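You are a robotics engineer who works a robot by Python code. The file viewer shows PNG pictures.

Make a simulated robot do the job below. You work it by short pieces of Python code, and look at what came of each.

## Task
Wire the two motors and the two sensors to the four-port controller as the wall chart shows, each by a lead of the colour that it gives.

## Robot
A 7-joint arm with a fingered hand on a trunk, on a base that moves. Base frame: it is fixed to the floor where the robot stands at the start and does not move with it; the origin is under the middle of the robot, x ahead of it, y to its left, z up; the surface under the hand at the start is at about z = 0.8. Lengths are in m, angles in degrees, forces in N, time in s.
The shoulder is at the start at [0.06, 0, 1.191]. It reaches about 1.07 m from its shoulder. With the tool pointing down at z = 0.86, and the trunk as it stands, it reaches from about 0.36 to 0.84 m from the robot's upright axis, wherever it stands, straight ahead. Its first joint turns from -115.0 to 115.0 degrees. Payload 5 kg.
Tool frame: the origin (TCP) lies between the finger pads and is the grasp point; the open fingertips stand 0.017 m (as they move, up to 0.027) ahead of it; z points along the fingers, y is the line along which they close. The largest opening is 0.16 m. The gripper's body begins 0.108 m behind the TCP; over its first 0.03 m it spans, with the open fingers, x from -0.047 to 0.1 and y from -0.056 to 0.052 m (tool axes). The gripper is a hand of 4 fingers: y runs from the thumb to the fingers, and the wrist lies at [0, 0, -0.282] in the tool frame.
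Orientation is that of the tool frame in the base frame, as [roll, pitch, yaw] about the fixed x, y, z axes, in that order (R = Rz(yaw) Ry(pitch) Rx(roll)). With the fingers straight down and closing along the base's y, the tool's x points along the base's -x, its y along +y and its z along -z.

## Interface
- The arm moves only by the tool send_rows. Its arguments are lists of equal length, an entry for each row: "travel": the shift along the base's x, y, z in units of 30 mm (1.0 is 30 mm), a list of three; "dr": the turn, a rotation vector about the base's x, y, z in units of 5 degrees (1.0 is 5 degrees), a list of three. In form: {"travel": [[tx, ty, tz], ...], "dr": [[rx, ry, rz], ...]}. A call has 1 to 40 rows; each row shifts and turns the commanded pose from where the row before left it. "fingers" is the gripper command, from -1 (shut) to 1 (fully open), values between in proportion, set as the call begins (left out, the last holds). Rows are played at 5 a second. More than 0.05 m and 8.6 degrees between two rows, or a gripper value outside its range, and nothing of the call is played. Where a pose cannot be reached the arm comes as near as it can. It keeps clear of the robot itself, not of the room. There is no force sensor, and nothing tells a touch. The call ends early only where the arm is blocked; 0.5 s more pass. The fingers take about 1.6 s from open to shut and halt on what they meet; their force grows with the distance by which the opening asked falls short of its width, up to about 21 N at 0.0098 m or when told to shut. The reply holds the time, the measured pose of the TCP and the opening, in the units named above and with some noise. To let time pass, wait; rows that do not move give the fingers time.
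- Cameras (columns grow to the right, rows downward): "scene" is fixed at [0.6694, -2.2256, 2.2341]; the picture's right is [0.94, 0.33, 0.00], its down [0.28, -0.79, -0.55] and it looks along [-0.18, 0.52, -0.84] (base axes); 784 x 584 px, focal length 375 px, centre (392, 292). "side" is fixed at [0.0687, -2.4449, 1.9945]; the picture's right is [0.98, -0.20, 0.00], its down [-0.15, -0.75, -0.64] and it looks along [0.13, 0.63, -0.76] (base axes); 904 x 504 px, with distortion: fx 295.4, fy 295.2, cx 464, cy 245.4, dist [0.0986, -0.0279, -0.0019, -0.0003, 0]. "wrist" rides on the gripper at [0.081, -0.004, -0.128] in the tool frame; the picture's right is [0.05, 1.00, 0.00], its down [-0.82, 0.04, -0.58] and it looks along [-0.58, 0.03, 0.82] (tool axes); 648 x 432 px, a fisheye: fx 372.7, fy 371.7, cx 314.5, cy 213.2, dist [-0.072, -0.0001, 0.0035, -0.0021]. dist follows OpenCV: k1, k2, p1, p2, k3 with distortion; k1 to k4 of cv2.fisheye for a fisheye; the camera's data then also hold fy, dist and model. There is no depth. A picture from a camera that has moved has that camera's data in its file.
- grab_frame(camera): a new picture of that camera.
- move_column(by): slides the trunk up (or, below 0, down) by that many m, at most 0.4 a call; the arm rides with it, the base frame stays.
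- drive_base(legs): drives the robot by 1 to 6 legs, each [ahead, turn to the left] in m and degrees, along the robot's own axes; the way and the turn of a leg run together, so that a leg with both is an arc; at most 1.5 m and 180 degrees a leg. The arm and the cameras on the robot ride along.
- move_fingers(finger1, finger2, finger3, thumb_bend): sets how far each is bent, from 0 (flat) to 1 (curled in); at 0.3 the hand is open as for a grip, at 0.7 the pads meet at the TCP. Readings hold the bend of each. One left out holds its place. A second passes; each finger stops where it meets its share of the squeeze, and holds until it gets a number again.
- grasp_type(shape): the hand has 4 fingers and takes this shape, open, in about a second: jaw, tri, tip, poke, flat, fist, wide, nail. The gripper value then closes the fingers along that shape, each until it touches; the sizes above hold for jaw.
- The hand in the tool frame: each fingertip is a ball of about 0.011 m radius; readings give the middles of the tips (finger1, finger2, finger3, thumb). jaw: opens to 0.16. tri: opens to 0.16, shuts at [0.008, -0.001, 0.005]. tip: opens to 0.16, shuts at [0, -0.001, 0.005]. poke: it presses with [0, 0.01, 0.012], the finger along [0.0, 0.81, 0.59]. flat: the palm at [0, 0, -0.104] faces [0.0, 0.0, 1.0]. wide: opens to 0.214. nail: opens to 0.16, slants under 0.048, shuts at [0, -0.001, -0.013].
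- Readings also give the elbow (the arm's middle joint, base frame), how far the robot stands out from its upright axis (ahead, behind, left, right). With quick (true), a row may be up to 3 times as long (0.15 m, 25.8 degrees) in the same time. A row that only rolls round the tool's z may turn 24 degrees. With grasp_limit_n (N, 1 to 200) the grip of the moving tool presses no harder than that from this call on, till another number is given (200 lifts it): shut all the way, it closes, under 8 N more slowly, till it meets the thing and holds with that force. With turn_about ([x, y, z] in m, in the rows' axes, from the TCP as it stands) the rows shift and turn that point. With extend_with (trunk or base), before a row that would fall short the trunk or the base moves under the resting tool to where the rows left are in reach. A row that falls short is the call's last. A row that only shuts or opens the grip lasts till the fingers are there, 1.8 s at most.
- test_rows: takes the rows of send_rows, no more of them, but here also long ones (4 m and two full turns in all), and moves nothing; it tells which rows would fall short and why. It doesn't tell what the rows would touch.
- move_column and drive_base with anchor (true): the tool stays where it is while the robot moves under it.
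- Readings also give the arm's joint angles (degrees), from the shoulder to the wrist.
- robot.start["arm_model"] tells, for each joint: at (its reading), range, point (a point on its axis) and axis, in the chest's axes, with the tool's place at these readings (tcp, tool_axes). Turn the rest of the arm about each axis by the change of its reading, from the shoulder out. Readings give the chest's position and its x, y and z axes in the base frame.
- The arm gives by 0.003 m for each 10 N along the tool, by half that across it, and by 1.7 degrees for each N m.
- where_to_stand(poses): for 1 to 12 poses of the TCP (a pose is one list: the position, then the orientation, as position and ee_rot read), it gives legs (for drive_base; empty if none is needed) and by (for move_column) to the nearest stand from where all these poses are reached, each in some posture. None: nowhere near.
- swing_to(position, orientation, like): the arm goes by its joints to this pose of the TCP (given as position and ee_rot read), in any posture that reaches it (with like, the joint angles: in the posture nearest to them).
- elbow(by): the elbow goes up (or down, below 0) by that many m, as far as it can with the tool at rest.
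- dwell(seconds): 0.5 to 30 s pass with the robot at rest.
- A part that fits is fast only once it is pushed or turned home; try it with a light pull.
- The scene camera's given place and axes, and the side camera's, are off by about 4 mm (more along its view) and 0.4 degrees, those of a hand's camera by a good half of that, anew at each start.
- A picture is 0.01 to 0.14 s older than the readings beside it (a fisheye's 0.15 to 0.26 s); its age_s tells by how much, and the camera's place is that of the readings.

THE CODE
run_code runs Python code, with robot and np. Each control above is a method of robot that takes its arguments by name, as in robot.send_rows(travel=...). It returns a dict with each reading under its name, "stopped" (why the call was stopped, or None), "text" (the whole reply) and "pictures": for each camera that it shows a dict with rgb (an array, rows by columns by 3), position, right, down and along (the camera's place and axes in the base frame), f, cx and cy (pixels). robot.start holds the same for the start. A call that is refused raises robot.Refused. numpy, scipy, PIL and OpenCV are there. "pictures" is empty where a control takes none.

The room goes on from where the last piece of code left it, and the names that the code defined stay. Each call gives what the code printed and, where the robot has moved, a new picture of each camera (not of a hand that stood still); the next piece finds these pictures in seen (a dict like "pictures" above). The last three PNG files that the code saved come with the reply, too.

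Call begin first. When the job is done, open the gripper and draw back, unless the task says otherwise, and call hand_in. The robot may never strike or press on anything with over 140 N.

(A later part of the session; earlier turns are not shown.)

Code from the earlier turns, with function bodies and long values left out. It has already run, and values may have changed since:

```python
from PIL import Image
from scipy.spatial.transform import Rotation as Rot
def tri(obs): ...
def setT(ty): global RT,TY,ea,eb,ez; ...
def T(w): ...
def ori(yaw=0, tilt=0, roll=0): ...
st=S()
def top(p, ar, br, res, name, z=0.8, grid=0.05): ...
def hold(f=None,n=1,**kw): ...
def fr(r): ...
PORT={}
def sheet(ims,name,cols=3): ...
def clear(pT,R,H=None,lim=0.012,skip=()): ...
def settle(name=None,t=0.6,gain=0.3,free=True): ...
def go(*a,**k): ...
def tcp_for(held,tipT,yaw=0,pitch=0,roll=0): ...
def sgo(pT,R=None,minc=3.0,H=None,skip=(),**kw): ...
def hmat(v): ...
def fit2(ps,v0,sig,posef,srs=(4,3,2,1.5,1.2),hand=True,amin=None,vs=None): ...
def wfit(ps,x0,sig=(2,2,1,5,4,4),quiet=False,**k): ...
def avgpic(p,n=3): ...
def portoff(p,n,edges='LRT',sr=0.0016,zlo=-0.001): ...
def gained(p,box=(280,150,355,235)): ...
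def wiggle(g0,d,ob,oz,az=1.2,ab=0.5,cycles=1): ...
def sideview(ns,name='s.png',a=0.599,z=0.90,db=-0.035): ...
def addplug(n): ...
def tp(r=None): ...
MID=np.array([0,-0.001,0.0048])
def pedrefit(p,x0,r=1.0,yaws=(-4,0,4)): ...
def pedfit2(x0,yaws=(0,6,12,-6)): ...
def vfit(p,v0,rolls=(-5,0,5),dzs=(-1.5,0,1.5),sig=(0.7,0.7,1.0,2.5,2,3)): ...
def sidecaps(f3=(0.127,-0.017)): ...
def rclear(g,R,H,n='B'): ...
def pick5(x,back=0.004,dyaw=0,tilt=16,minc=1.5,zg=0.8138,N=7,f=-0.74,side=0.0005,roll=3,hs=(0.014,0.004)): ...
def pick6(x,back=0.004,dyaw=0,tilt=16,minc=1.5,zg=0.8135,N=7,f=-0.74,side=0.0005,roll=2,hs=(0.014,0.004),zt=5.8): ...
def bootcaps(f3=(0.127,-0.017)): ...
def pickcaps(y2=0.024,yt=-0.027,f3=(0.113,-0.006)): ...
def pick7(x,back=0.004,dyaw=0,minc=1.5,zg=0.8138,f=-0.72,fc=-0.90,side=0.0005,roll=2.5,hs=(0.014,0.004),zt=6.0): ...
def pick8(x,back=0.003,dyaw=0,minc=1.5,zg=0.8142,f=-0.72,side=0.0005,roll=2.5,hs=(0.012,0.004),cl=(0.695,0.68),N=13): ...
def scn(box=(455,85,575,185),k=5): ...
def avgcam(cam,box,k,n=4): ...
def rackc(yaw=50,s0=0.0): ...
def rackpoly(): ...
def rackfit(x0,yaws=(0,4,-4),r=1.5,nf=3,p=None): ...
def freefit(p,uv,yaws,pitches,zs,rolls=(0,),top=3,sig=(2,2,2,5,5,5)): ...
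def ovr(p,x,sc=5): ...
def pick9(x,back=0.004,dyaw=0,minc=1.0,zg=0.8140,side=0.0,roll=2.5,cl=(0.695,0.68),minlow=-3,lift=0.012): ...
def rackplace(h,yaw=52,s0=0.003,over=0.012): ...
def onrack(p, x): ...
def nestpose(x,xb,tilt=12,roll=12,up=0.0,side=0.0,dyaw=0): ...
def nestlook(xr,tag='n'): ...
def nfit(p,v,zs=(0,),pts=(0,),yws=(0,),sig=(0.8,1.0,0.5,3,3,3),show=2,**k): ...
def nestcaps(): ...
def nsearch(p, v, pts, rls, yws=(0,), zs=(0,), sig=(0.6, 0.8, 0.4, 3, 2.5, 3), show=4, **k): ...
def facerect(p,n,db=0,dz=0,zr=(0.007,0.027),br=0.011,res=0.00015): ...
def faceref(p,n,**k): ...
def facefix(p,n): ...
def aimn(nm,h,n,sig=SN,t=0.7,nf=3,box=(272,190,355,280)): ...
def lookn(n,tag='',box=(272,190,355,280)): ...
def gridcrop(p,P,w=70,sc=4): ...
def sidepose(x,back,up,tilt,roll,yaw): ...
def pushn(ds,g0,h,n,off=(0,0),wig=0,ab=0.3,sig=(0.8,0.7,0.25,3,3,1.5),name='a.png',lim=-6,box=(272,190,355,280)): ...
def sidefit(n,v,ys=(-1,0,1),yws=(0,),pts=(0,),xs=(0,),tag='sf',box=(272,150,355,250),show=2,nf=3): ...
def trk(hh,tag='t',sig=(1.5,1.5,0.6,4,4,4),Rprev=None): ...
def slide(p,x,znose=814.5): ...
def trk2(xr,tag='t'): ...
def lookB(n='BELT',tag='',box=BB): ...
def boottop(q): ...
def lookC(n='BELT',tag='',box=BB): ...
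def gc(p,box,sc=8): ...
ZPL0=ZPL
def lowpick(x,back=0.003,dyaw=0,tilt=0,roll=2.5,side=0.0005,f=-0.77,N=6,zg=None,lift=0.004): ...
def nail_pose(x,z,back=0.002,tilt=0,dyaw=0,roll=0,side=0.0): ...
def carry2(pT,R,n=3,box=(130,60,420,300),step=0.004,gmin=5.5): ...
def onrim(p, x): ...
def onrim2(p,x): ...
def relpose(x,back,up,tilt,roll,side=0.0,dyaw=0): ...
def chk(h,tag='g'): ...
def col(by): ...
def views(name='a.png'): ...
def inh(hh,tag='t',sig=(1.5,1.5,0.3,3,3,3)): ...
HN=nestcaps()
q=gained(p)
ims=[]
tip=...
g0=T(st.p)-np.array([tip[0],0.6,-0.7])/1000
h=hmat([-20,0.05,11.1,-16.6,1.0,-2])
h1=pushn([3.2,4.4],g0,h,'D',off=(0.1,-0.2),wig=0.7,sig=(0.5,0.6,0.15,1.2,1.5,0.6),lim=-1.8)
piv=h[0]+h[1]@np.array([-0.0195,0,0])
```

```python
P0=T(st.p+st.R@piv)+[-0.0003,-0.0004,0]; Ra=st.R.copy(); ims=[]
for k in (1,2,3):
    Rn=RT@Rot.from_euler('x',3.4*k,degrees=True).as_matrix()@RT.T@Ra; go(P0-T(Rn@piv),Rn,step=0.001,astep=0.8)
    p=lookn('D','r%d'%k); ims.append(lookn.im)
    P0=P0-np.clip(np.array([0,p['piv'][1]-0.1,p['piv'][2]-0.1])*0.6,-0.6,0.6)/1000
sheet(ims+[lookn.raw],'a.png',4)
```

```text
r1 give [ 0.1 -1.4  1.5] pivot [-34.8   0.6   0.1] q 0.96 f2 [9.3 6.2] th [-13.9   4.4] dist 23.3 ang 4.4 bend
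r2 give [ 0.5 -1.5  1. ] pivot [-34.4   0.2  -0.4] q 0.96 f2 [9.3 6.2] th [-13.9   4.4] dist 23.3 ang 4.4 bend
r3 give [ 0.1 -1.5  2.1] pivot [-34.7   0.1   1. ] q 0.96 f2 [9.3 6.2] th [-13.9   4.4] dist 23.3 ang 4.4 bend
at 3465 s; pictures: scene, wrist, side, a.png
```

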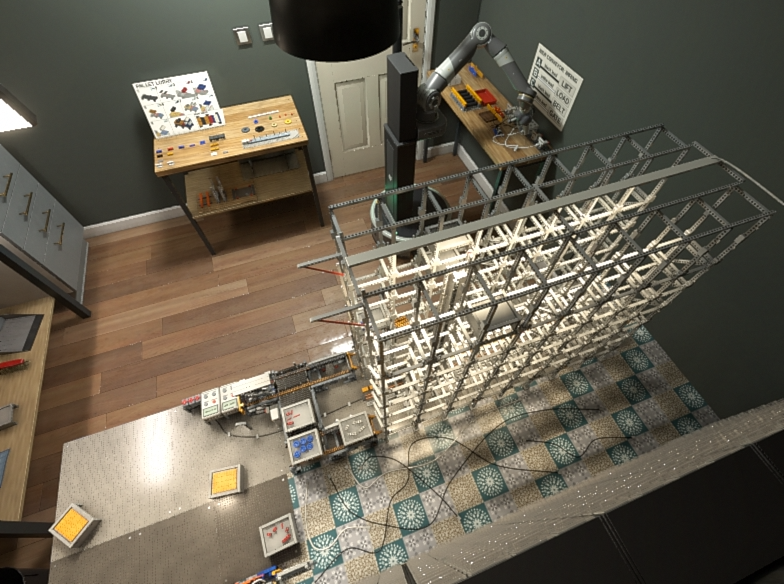

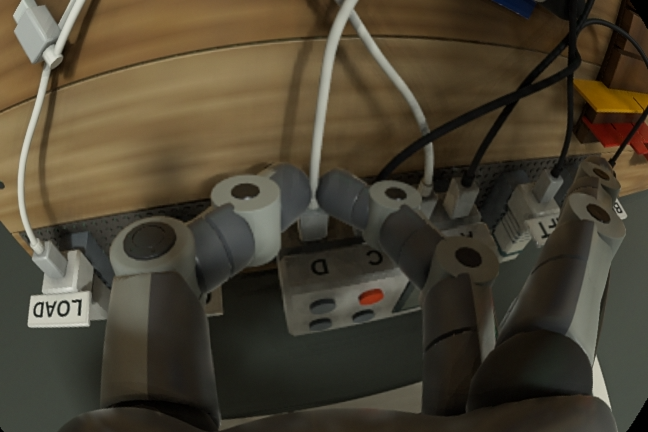

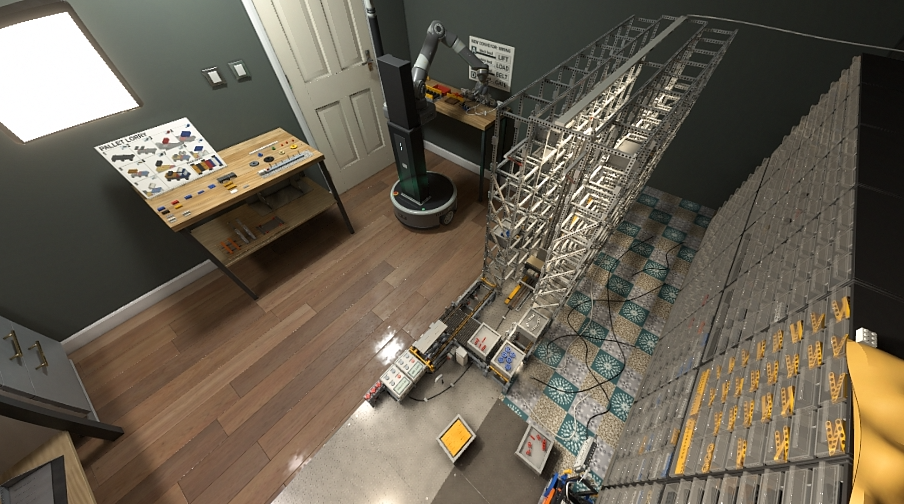

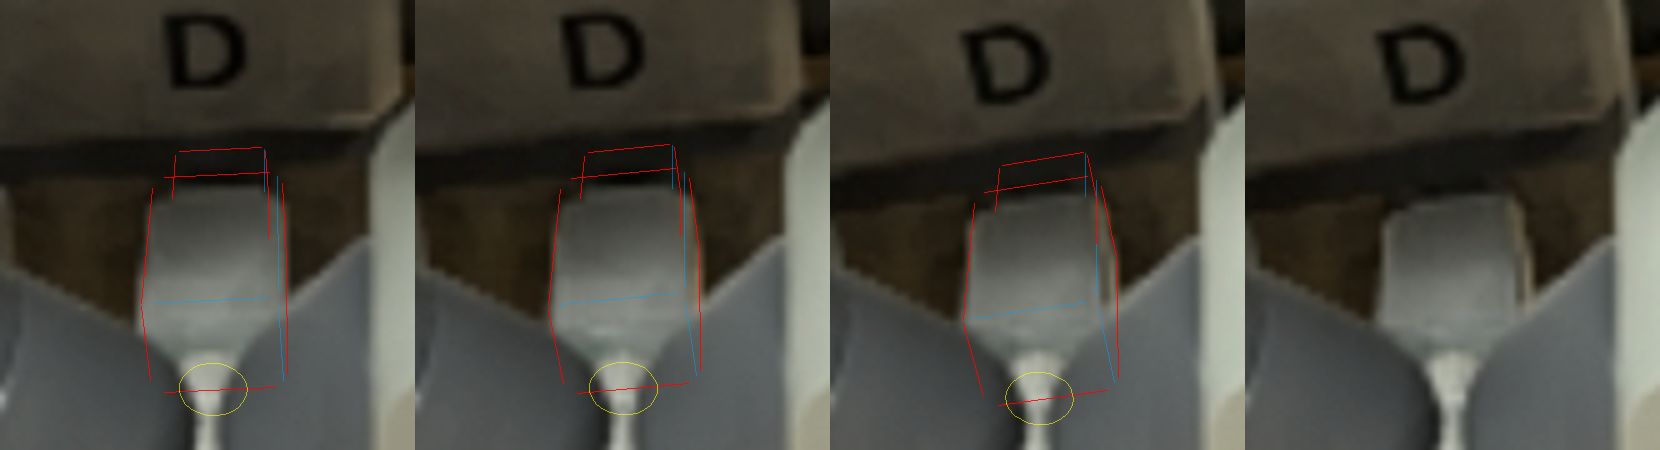

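```python
gP=T(st.p)+[0,0,-0.0005]; ims=[]
for d in (1.3,2.6,3.9,5.2):
    wiggle(gP,d,0,0,az=0.9,ab=0.4); p=lookn('D',d); ims.append(lookn.im)
    if p['give'][0]<-3: break
sheet(ims+[lookn.raw],'a.png',4)
```

```text
1.3 give [-0.2 -2.1  0.9] pivot [-33.8  -0.5  -0.7] q 0.96 f2 [9.3 6.2] th [-13.9   4.4] dist 23.3 ang 4.4 bend
2.6 give [-1.5 -1.7  1.2] pivot [-33.8  -0.   -0.5] q 0.95 f2 [9.3 6.2] th [-13.9   4.4] dist 23.3 ang 4.4 bend
3.9 give [-1.1 -1.6  1.3] pivot [-32.1   0.   -0.3] q 0.95 f2 [9.3 6.2] th [-13.9   4.4] dist 23.3 ang 4.4 bend
5.2 give [-0.5 -1.9  1.1] pivot [-30.1  -0.2  -0.6] q 0.96 f2 [9.3 6.2] th [-13.9   4.4] dist 23.3 ang 4.4 bend
at 3477 s; pictures: scene, wrist, side, a.png
```

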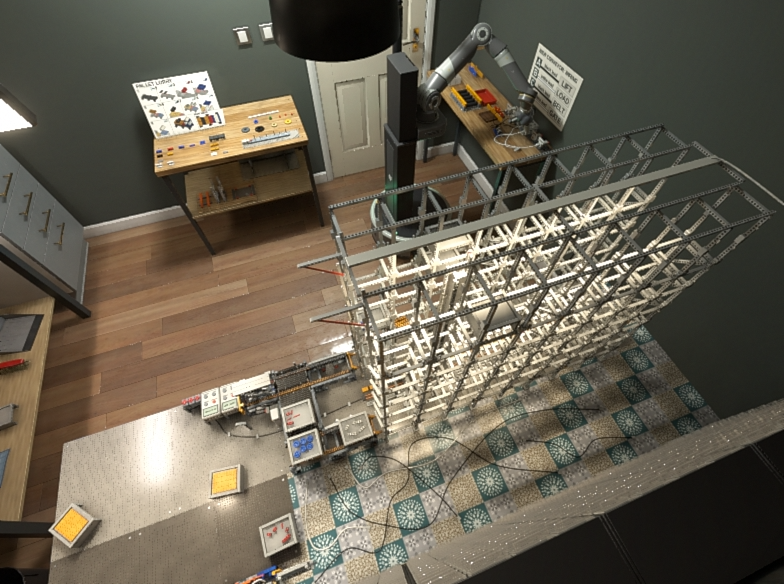

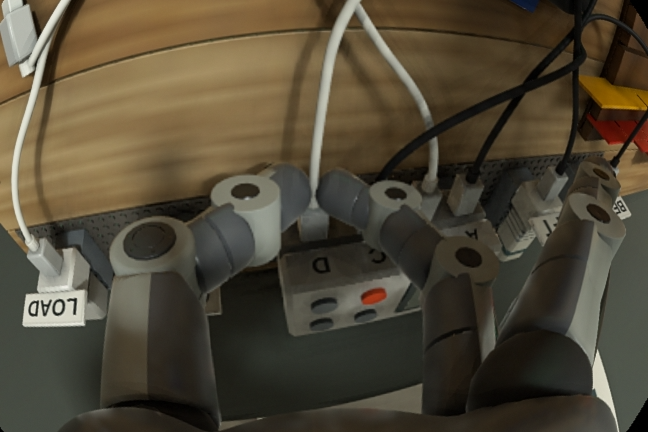

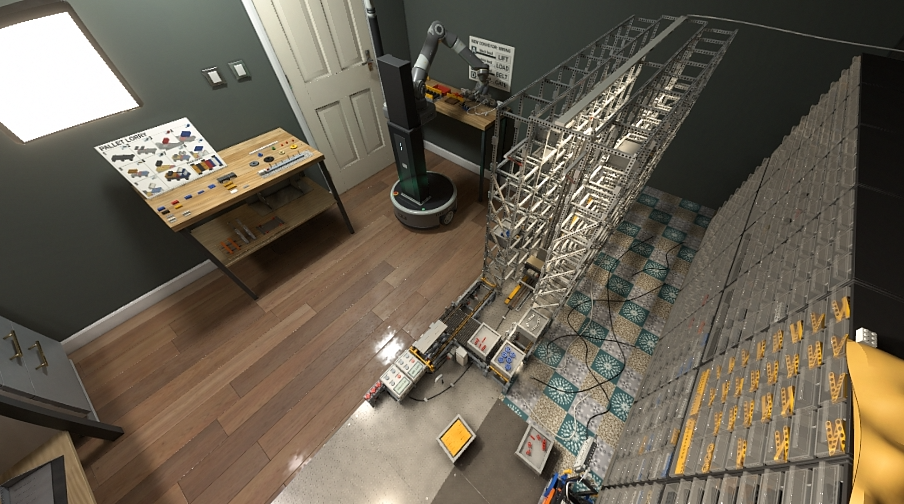

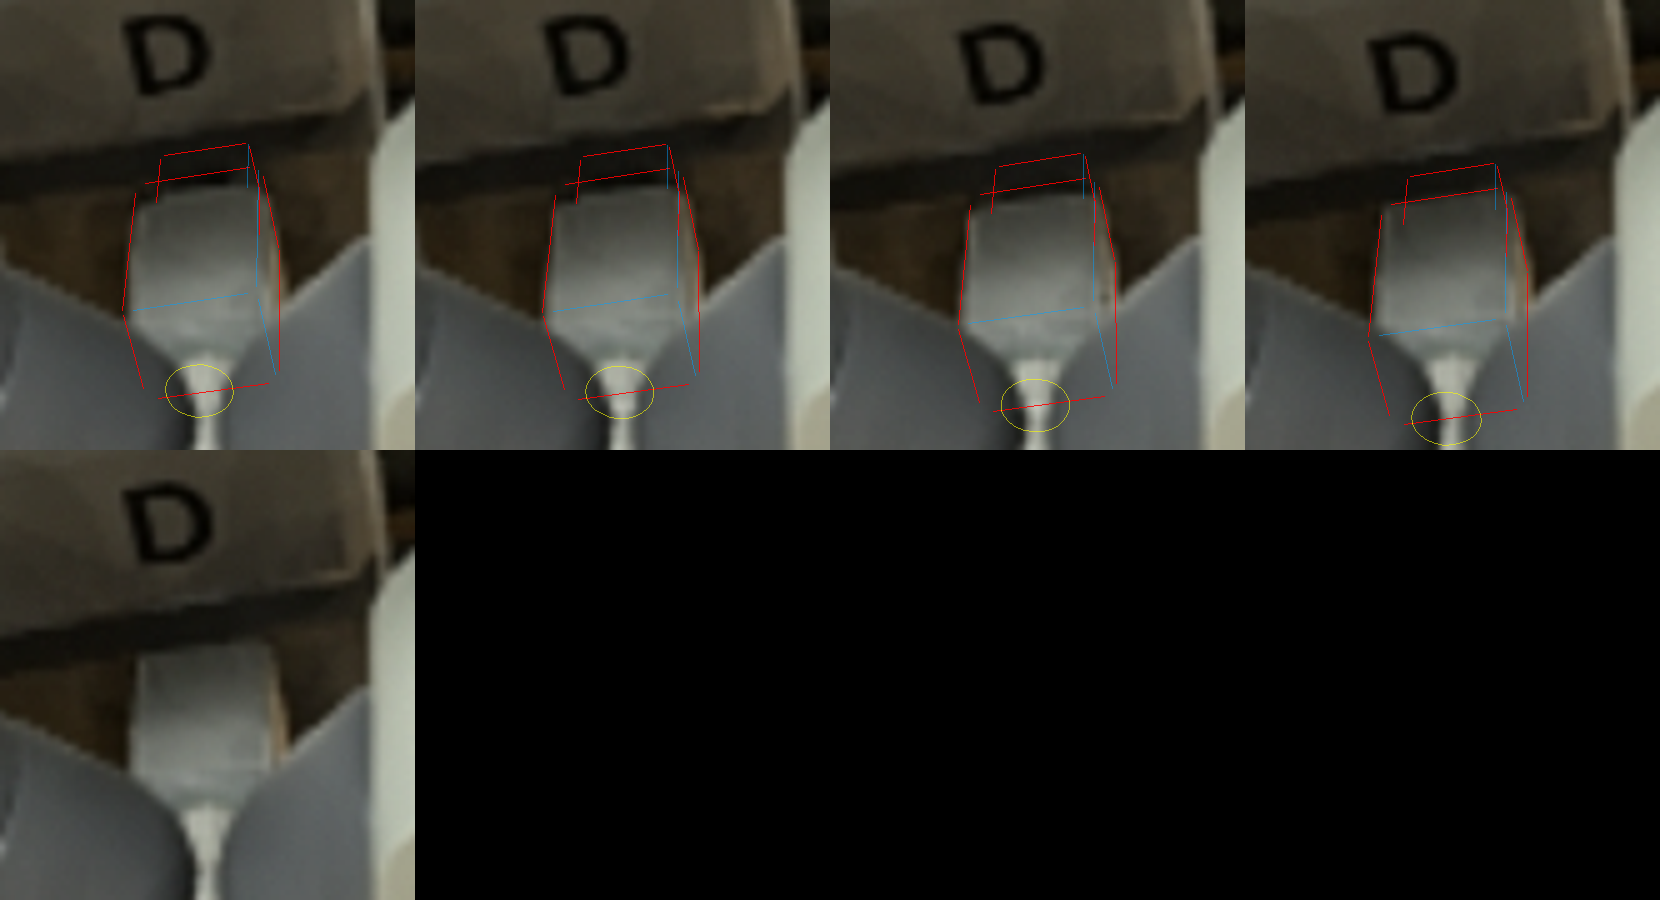

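```python
ims=[]
for d in (6.4,7.5,8.4):
    wiggle(gP,d,0.1,0.3,az=0.7,ab=0.3); p=lookn('D',d); ims.append(lookn.im)
    if p['give'][0]<-1.9: break
dmax=d
for d in (5.5,4.0,3.0):
    go(gP+np.array([d,0.1,0.3])/1000,step=0.001); p=lookn('D',d); ims.append(lookn.im)
sheet(ims,'a.png',3)
```

```text
6.4 give [-0.3 -1.8  1.5] pivot [-28.7  -0.    0.2] q 0.95 f2 [9.3 6.2] th [-13.9   4.4] dist 23.3 ang 4.4 bend
7.5 give [-1.6 -1.8  1.3] pivot [-29.   -0.1  -0.1] q 0.96 f2 [9.3 6.2] th [-13.9   4.4] dist 23.3 ang 4.4 bend
8.4 give [-2.2 -1.9  1.1] pivot [-28.7  -0.2  -0.2] q 0.96 f2 [9.3 6.2] th [-13.9   4.4] dist 23.3 ang 4.4 bend
5.5 give [ 0.2 -1.9  1.3] pivot [-29.2  -0.2  -0. ] q 0.95 f2 [9.3 6.2] th [-13.9   4.4] dist 23.3 ang 4.4 bend
4.0 give [ 2.1 -1.7  0.8] pivot [-28.7   0.1  -0.5] q 0.95 f2 [9.3 6.2] th [-13.9   4.4] dist 23.3 ang 4.4 bend
3.0 give [ 2.1 -1.7  0.8] pivot [-29.7   0.1  -0.6] q 0.96 f2 [9.3 6.2] th [-13.9   4.4] dist 23.3 ang 4.4 bend
at 3489 s; pictures: scene, wrist, side, a.png
```

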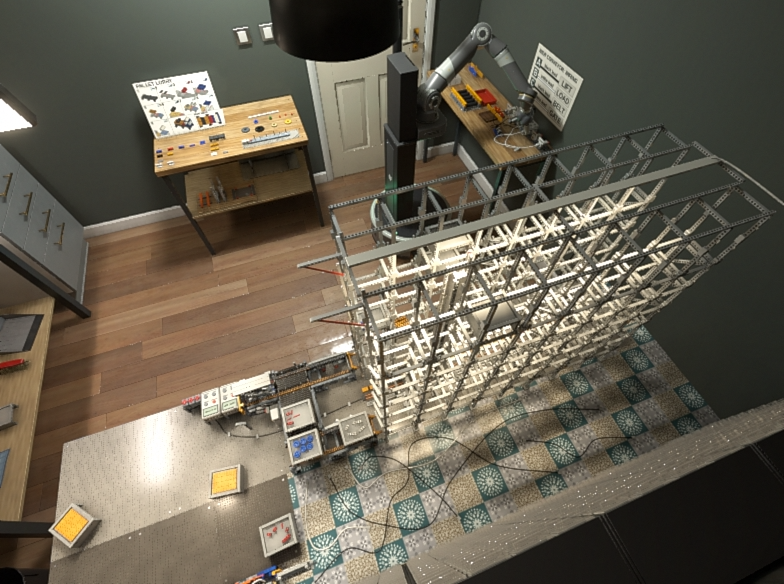

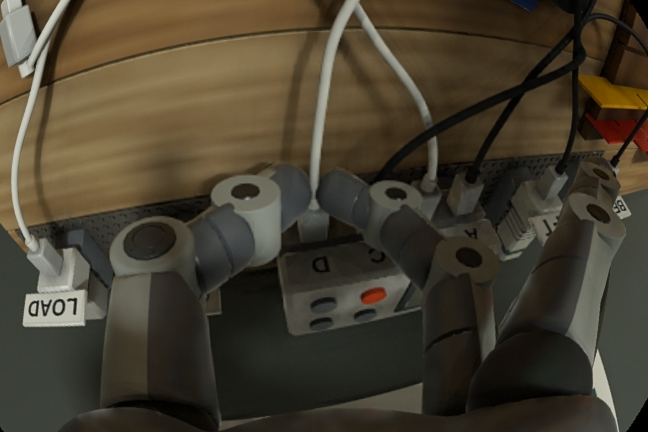

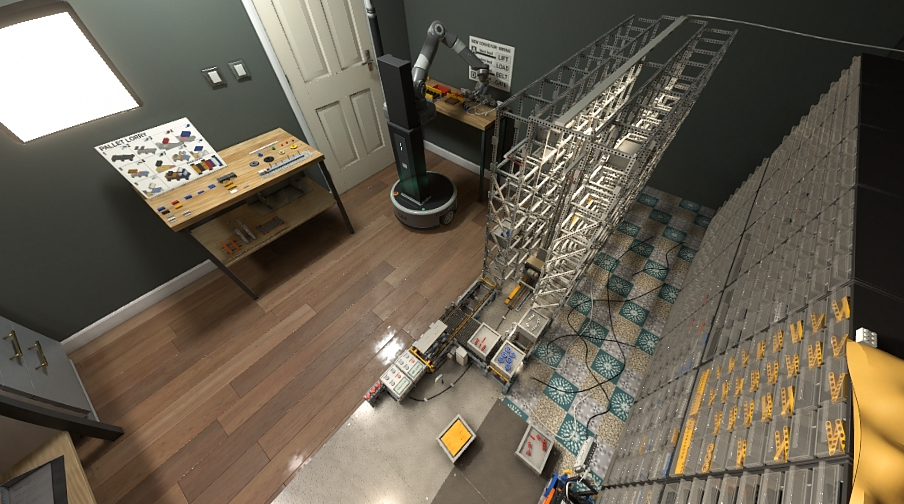

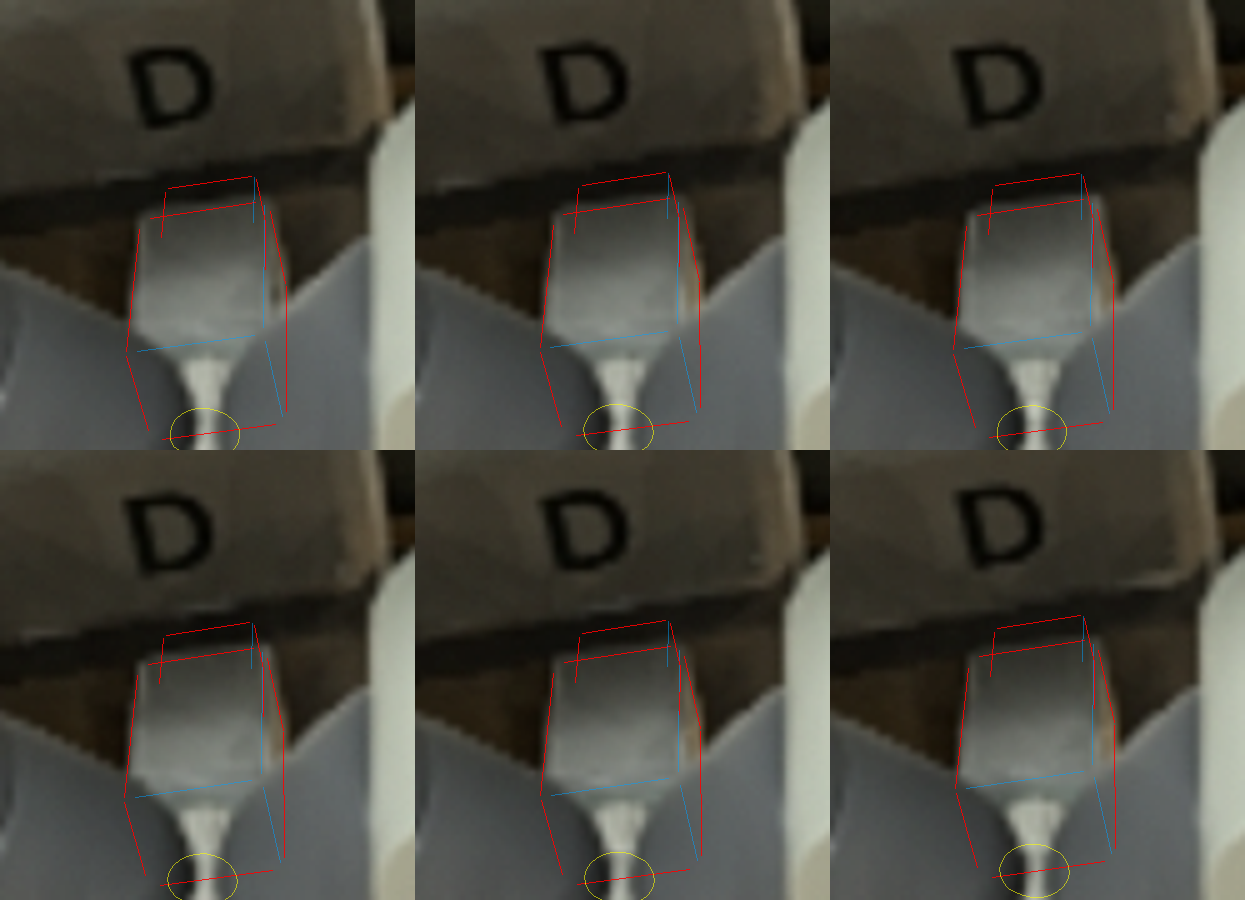

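```python
wiggle(gP,6.0,0.1,0.3,az=0.7,ab=0.3); wiggle(gP,8.0,0.1,0.3,az=0.7,ab=0.3); p=lookn('D',8.0)
go(gP+np.array([4.8,0.1,0.3])/1000,step=0.001)
hold(None,1,grasp_limit_n=200); st.last=robot.move_fingers(finger2=0.675,thumb_bend=0.665); st.last=robot.move_fingers(finger2=0.675,thumb_bend=0.665); print(tp())
go(T(st.p)+[-0.004,0,0.001],step=0.001); go(T(st.p)+[-0.004,0,0.03],step=0.003); go(T(st.p)+[-0.005,0,0.05],step=0.01)
addplug('D'); hold(0.3,3); sideview(['D','C'],'a.png')
sgo([0.50,-0.52,0.95],ori(0,0,0),step=0.02,astep=7); p=avgpic(settle('m1'),3)
top(gained(p),(0.33,0.66),(-0.67,-0.30),0.0004,'b.png',z=0.81)
```

```text
8.0 give [-1.9 -1.6  0.4] pivot [-28.8   0.1  -0.9] q 0.96 f2 [9.3 6.2] th [-13.9   4.4] dist 23.3 ang 4.4 bend
f2 [15.   7.3] th [-20.8   3.9] dist 36.0 ang 5.4 bend [0.0, 0.68, 0.0, 0.66]
clear {'th/buttons': 7.5}
clear {'th/buttons': 7.4}
m1 T [ 0.5012 -0.5194  0.951 ] dev [2.5 1.1 2. ] rot [ 0.  -0.2 -0.1] f2 [0.0006, 0.062, 0.0063] th [0.0001, -0.0648, 0.0045] J [-23, 46, -67, 96, -111, -82, 59]
at 3516 s; pictures: scene, wrist, side, a.png, b.png
```

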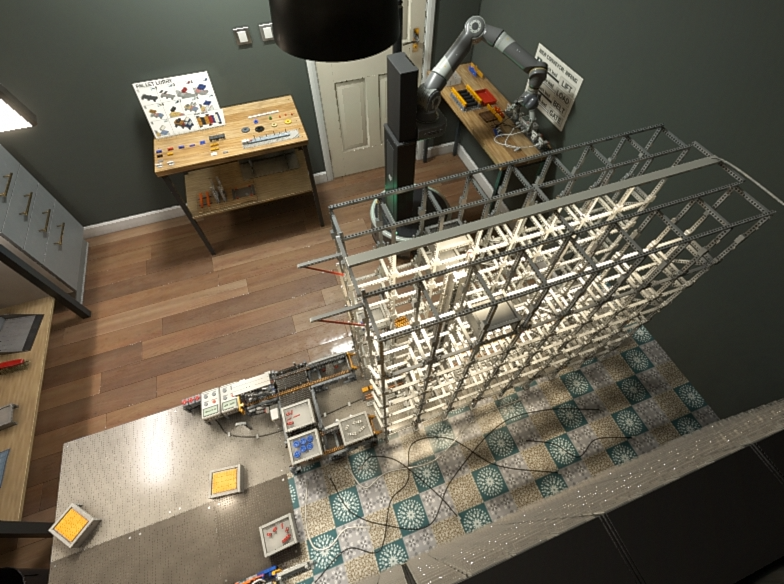

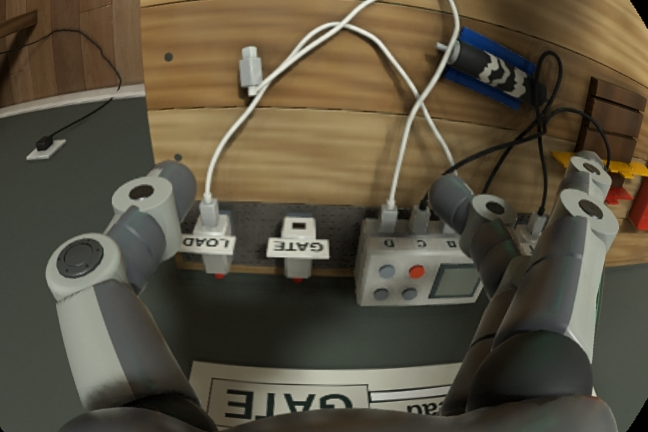

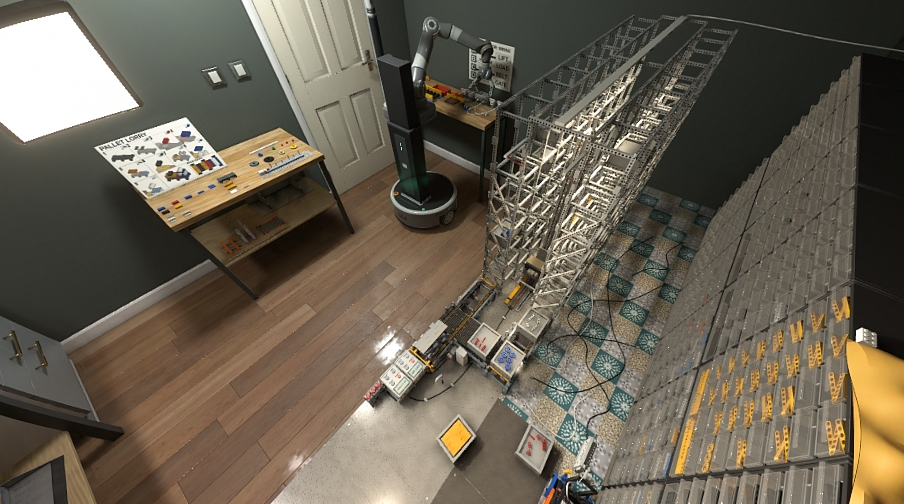

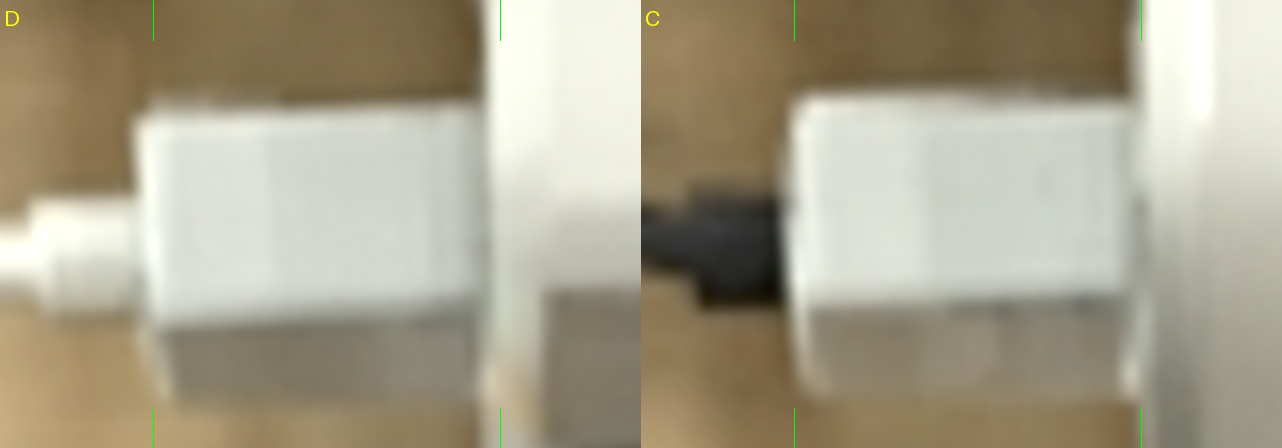

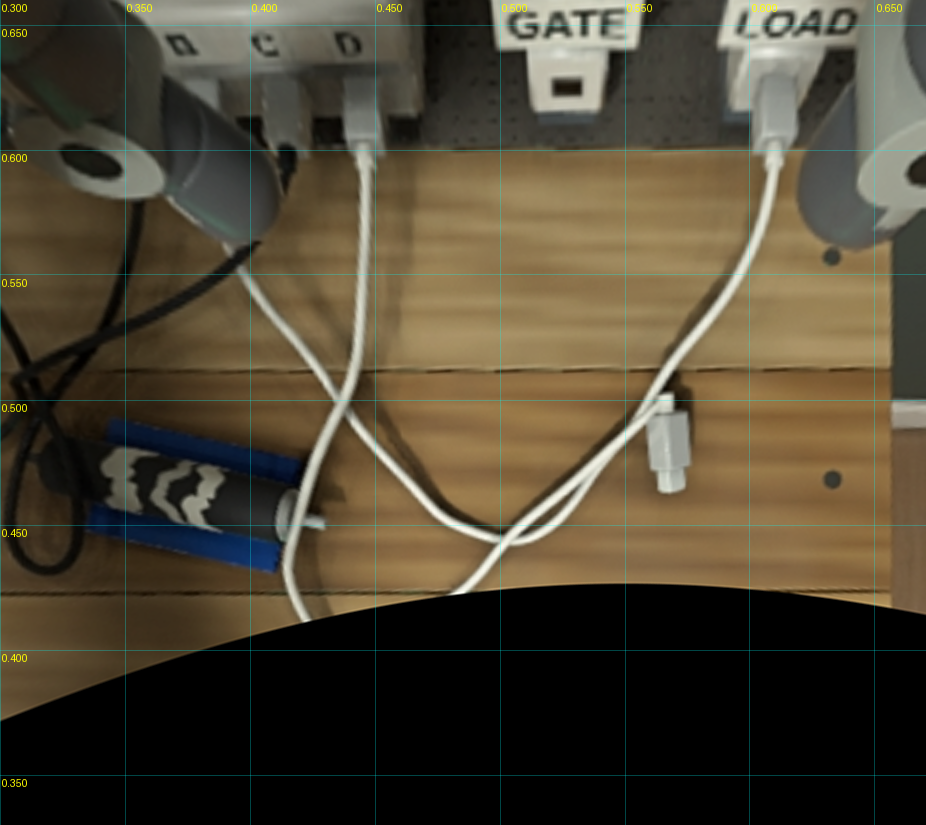

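```python
hold(-0.3,2); VP=[]
for pos,Rr in (([0.50,-0.565,0.875],ori(0,0,0)),([0.485,-0.545,0.875],ori(90,0,0)),([0.46,-0.565,0.875],ori(175,0,0))):
    sgo([pos[0],pos[1],0.925],Rr,step=0.02,astep=7,minc=5); r=sgo(pos,Rr,step=0.012,minc=4); print([round(j) for j in r['joint angles']]); VP.append(avgpic(settle('v'),3))
    sgo([pos[0],pos[1],0.925],Rr,step=0.02,minc=4)
sheet([gridcrop(p,[0.48,-0.566,0.81],w=60,sc=5) for p in VP],'a.png',3)
```

```text
[-14, 53, -61, 95, -107, -76, 50]
v T [ 0.5004 -0.5652  0.8758] dev [ 0.8 -0.4  1.5] rot [ 0.1 -0.1  0. ] f2 [-0.0005, 0.0378, 0.006] th [-0.0002, -0.0416, 0.0037] J [-14, 53, -61, 95, -107, -76, 50]
[-13, 46, -54, 100, -118, -67, -38]
v T [ 0.4852 -0.546   0.8752] dev [ 0.3 -2.1  0.4] rot [-0.   0.2  0. ] f2 [-0.0005, 0.0378, 0.006] th [-0.0002, -0.0416, 0.0037] J [-13, 46, -54, 100, -118, -67, -38]
[-3, 38, -42, 103, -132, -60, -120]
v T [ 0.4608 -0.5655  0.8759] dev [ 1.6 -1.   1.7] rot [-0.1 -0.  -0.1] f2 [-0.0005, 0.0378, 0.006] th [-0.0002, -0.0416, 0.0037] J [-3, 38, -42, 103, -132, -60, -120]
(np.int64(254), np.int64(39), np.int64(374), np.int64(159))
(np.int64(264), np.int64(41), np.int64(384), np.int64(161))
(np.int64(253), np.int64(41), np.int64(373), np.int64(161))
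at 3534 s; pictures: scene, wrist, side, a.png
```

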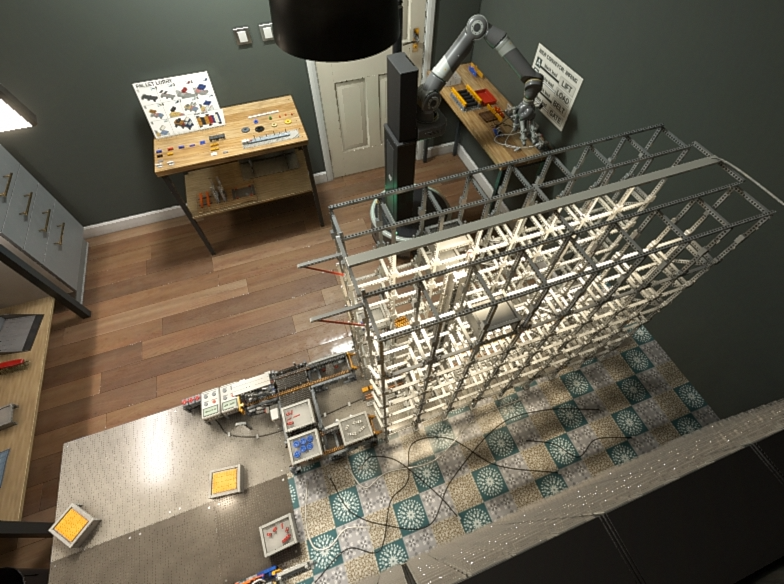

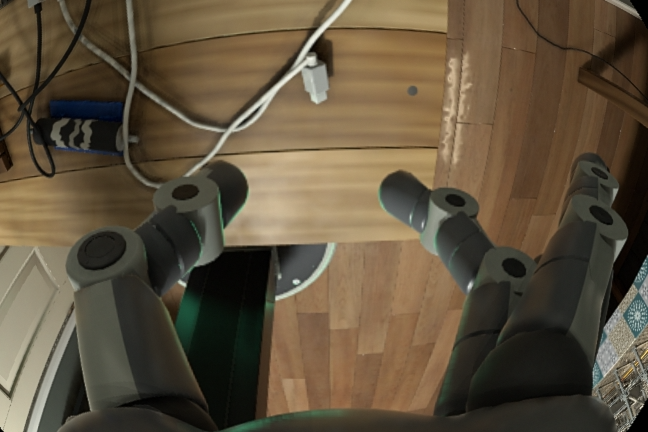

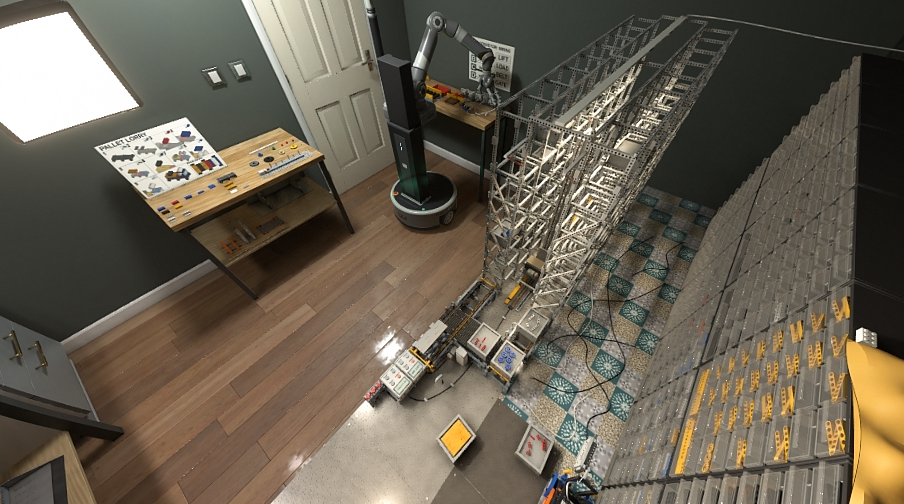

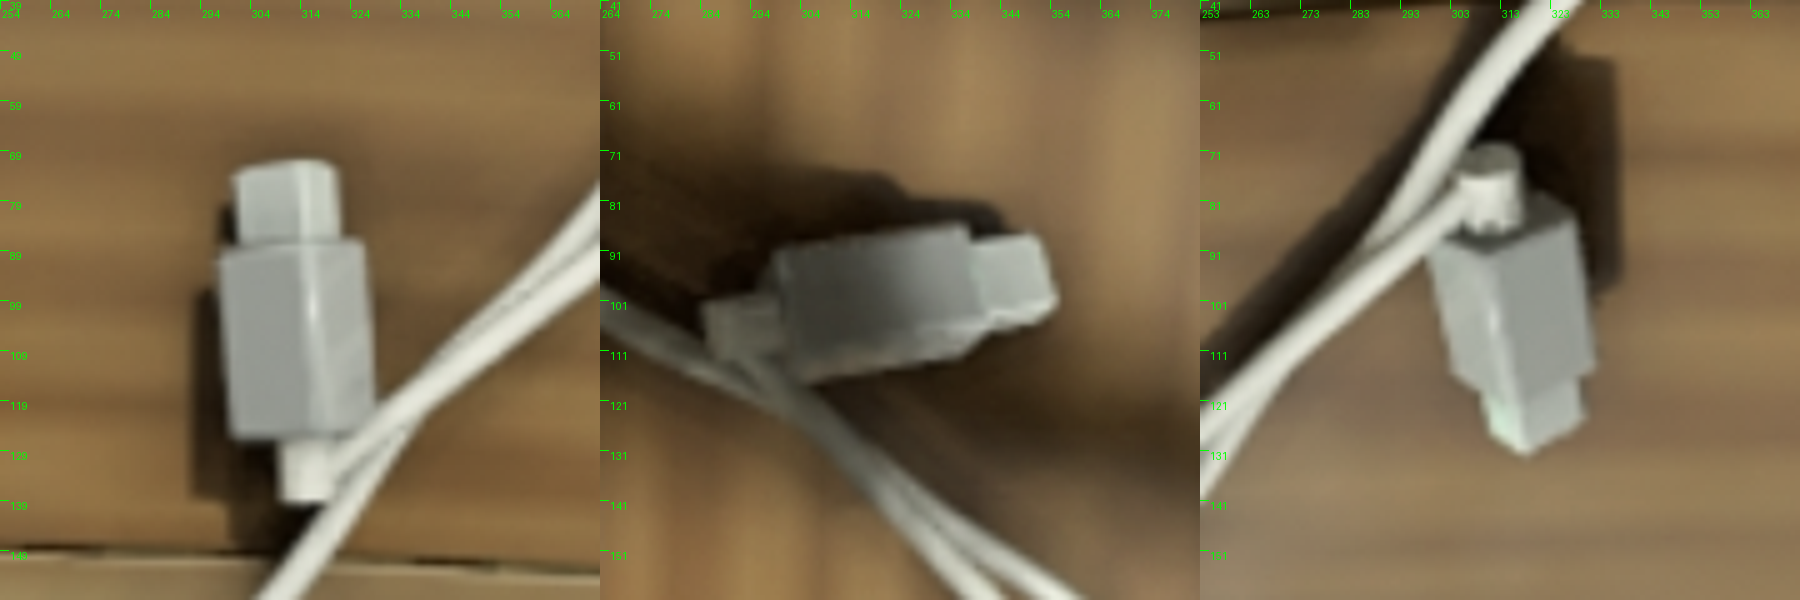

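```python
ZPL=ZPL0
ims=[gridcrop(p,np.array([0.48,-0.566,0.81]),w=60,sc=5) for p in VP]
sheet(ims,'a.png',3)
sheet([Image.fromarray(gained(p)['rgb']).rotate(180) for p in VP],'b.png',3)
for p in VP: print(np.round(T(p['position']),3))
```

```text
(np.int64(254), np.int64(39), np.int64(374), np.int64(159))
(np.int64(264), np.int64(41), np.int64(384), np.int64(161))
(np.int64(253), np.int64(41), np.int64(373), np.int64(161))
[ 0.417 -0.571  1.006]
[ 0.491 -0.629  1.005]
[ 0.544 -0.567  1.006]
at 3534 s; pictures: a.png, b.png
```

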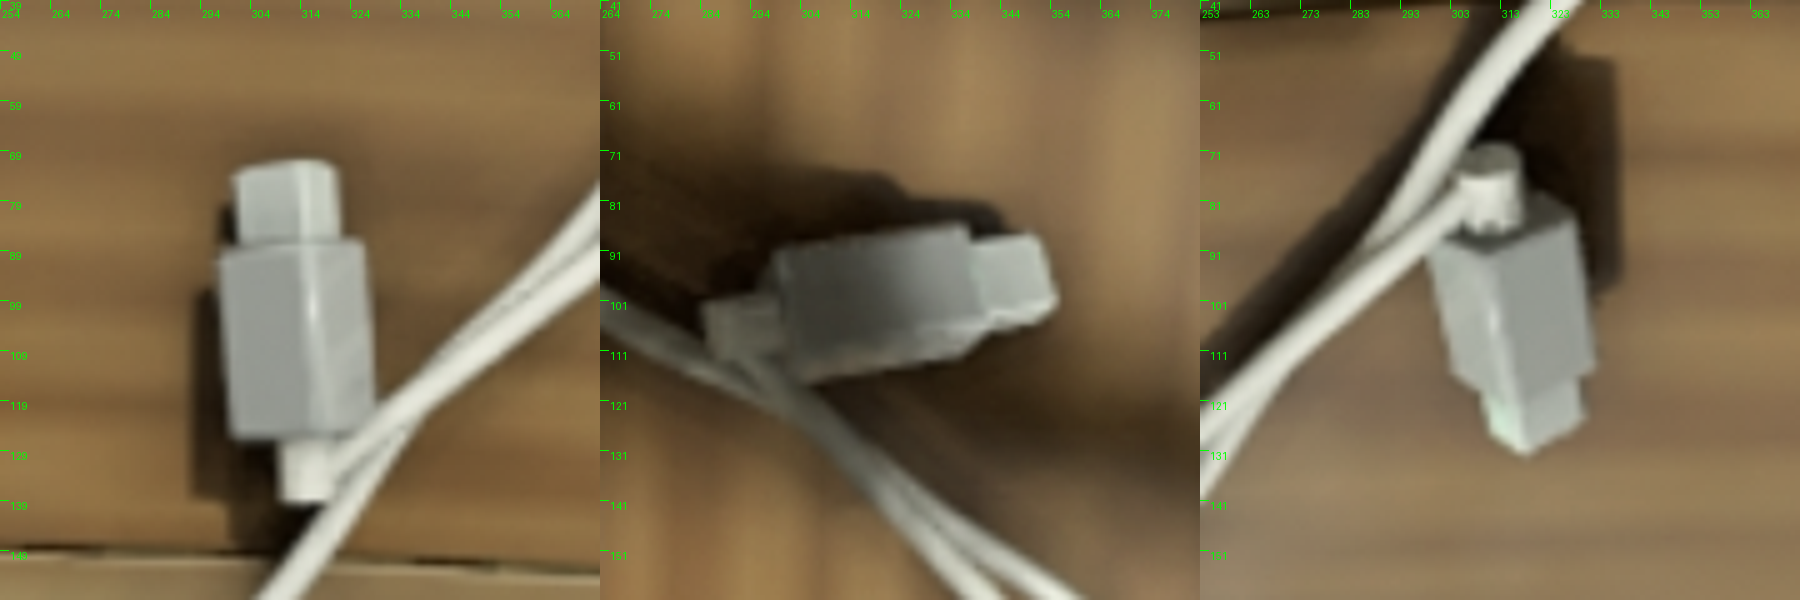

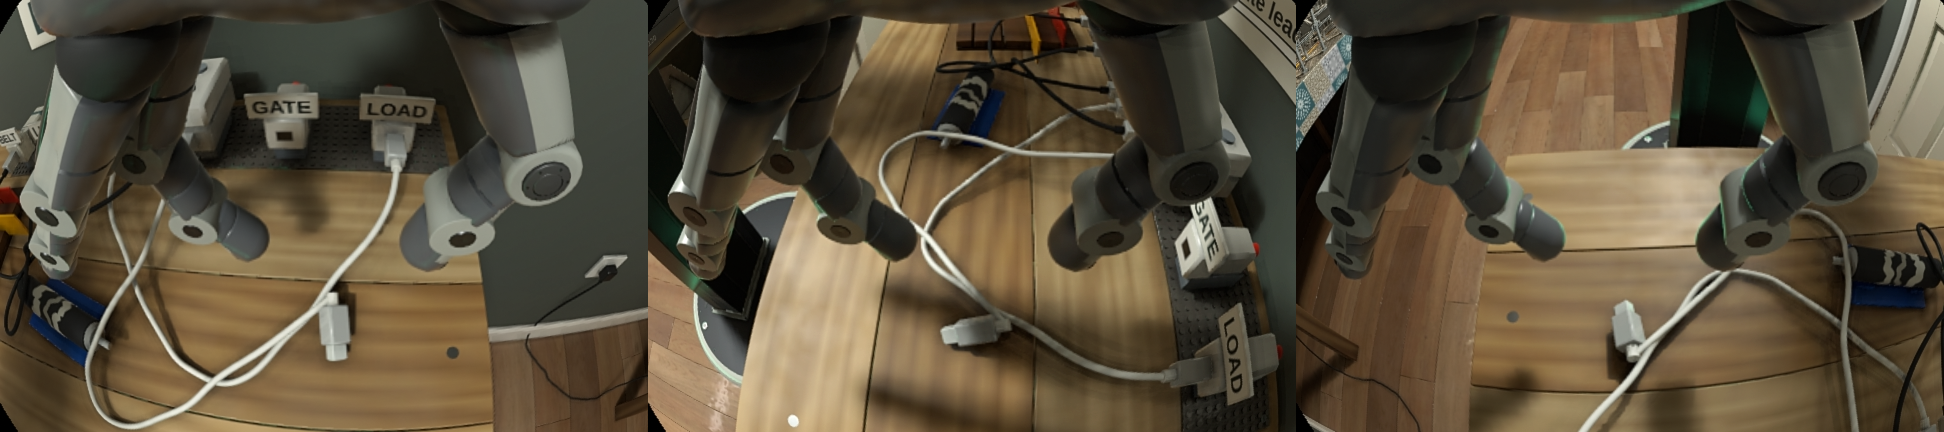

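```python
N_,e=tri([(VP[0],np.array([311.,74])),(VP[1],np.array([353.,96])),(VP[2],np.array([321.,125]))]); print(np.round(T(N_),4),e)
B_,e=tri([(VP[0],np.array([315.,138])),(VP[1],np.array([285.5,106])),(VP[2],np.array([311.,73]))]); print(np.round(T(B_),4),e)
d=T(N_)-T(B_); print(np.linalg.norm(d),np.degrees(np.arctan2(d[1],d[0])),np.degrees(np.arcsin(d[2]/np.linalg.norm(d))))
qs=[gained(p) for p in VP]
c=(T(N_)+T(B_))/2*1000
res=[]
for rl in (-50,-40,-30,30,40,50):
  for pt in (0,8,16):
    for sg in (1,-1):
        if pt==0 and sg==-1: continue
        try:
            x=wfit(qs,[c[0],c[1],c[2],183,pt*sg,rl],sig=(3,3,3,6,6,8),quiet=True); res.append((fit2.n/(fit2.med+0.15),x,fit2.n))
        except Exception as e: pass
res.sort(key=lambda r:-r[0])
for s,x,n in res[:6]: print(round(s),n,np.round(x,1))
x=res[0][1]
sheet([ovr(p,x) for p in VP],'a.png',3)
```

```text
[ 0.4651 -0.5694  0.8083] [array([-1.6, -0.8]), array([-0.9,  0.7]), array([-0.8,  0.2])]
[ 0.4998 -0.5652  0.8188] [array([-1.1,  0.6]), array([2. , 0.6]), array([-0.7, -1.4])]
0.03656614425816692 -173.0791214981857 -16.8016676260758
386 125 [ 482.6 -566.7  811.2  186.9  -17.    40.2]
384 124 [ 482.6 -566.7  811.3  186.9  -17.2   40.7]
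378 124 [ 482.6 -566.7  811.2  187.   -16.3   40. ]
375 127 [ 482.6 -566.7  811.3  186.9  -17.1   41.6]
371 132 [ 482.6 -566.7  811.1  187.1  -15.6   41.5]
369 129 [ 482.8 -566.7  811.3  186.8  -20.4  -36.5]
at 3534 s; pictures: a.png
```

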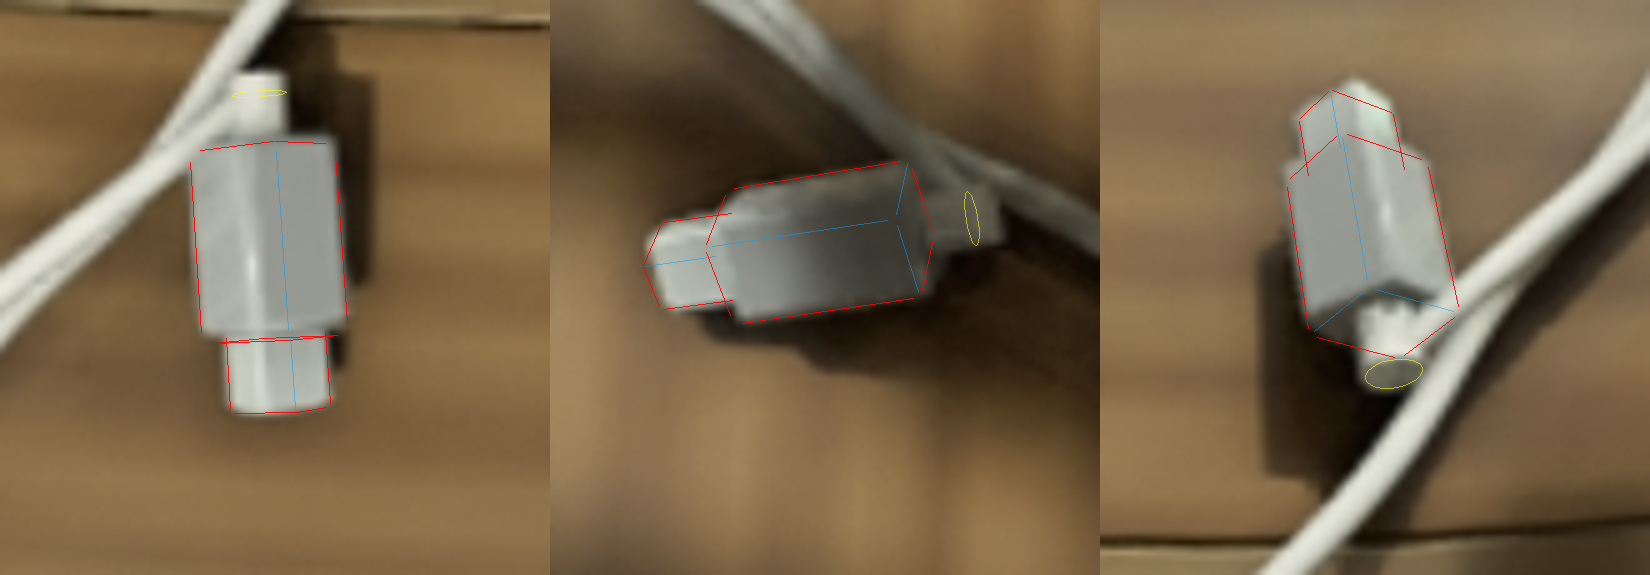

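```python
for s,x,n in res[:14]: print(round(s),n,np.round(x,1))
x=wfit(qs,[482.8,-566.7,812,186.8,-20,-36.5],sig=(3,3,3,6,6,8))
sheet([ovr(p,x) for p in VP],'a.png',3); XP=x
print(MID)
```

```text
386 125 [ 482.6 -566.7  811.2  186.9  -17.    40.2]
384 124 [ 482.6 -566.7  811.3  186.9  -17.2   40.7]
378 124 [ 482.6 -566.7  811.2  187.   -16.3   40. ]
375 127 [ 482.6 -566.7  811.3  186.9  -17.1   41.6]
371 132 [ 482.6 -566.7  811.1  187.1  -15.6   41.5]
369 129 [ 482.8 -566.7  811.3  186.8  -20.4  -36.5]
368 124 [ 482.6 -566.7  811.2  187.   -16.1   40.8]
360 133 [ 482.7 -566.7  811.4  186.7  -21.3  -36.8]
345 119 [ 482.8 -566.7  811.2  186.8  -19.7  -38.5]
338 120 [ 482.6 -566.7  811.2  187.1  -14.3  -38.7]
332 119 [ 482.6 -566.7  811.2  187.1  -14.5  -37.7]
310 114 [ 483.3 -566.5  811.3  188.    -9.6  -40. ]
298 117 [ 483.5 -566.5  811.1  187.8  -11.2   40.7]
292 119 [ 483.2 -566.5  811.2  187.7  -10.2   42.3]
world abz,yaw,pitch,roll [ 482.67 -566.68  811.52  186.77  -21.8   -36.19] sd [0.08 0.05 0.21 0.31 0.78 1.65] n 134 med 0.21
[ 0.     -0.001   0.0048]
at 3534 s; pictures: a.png
```

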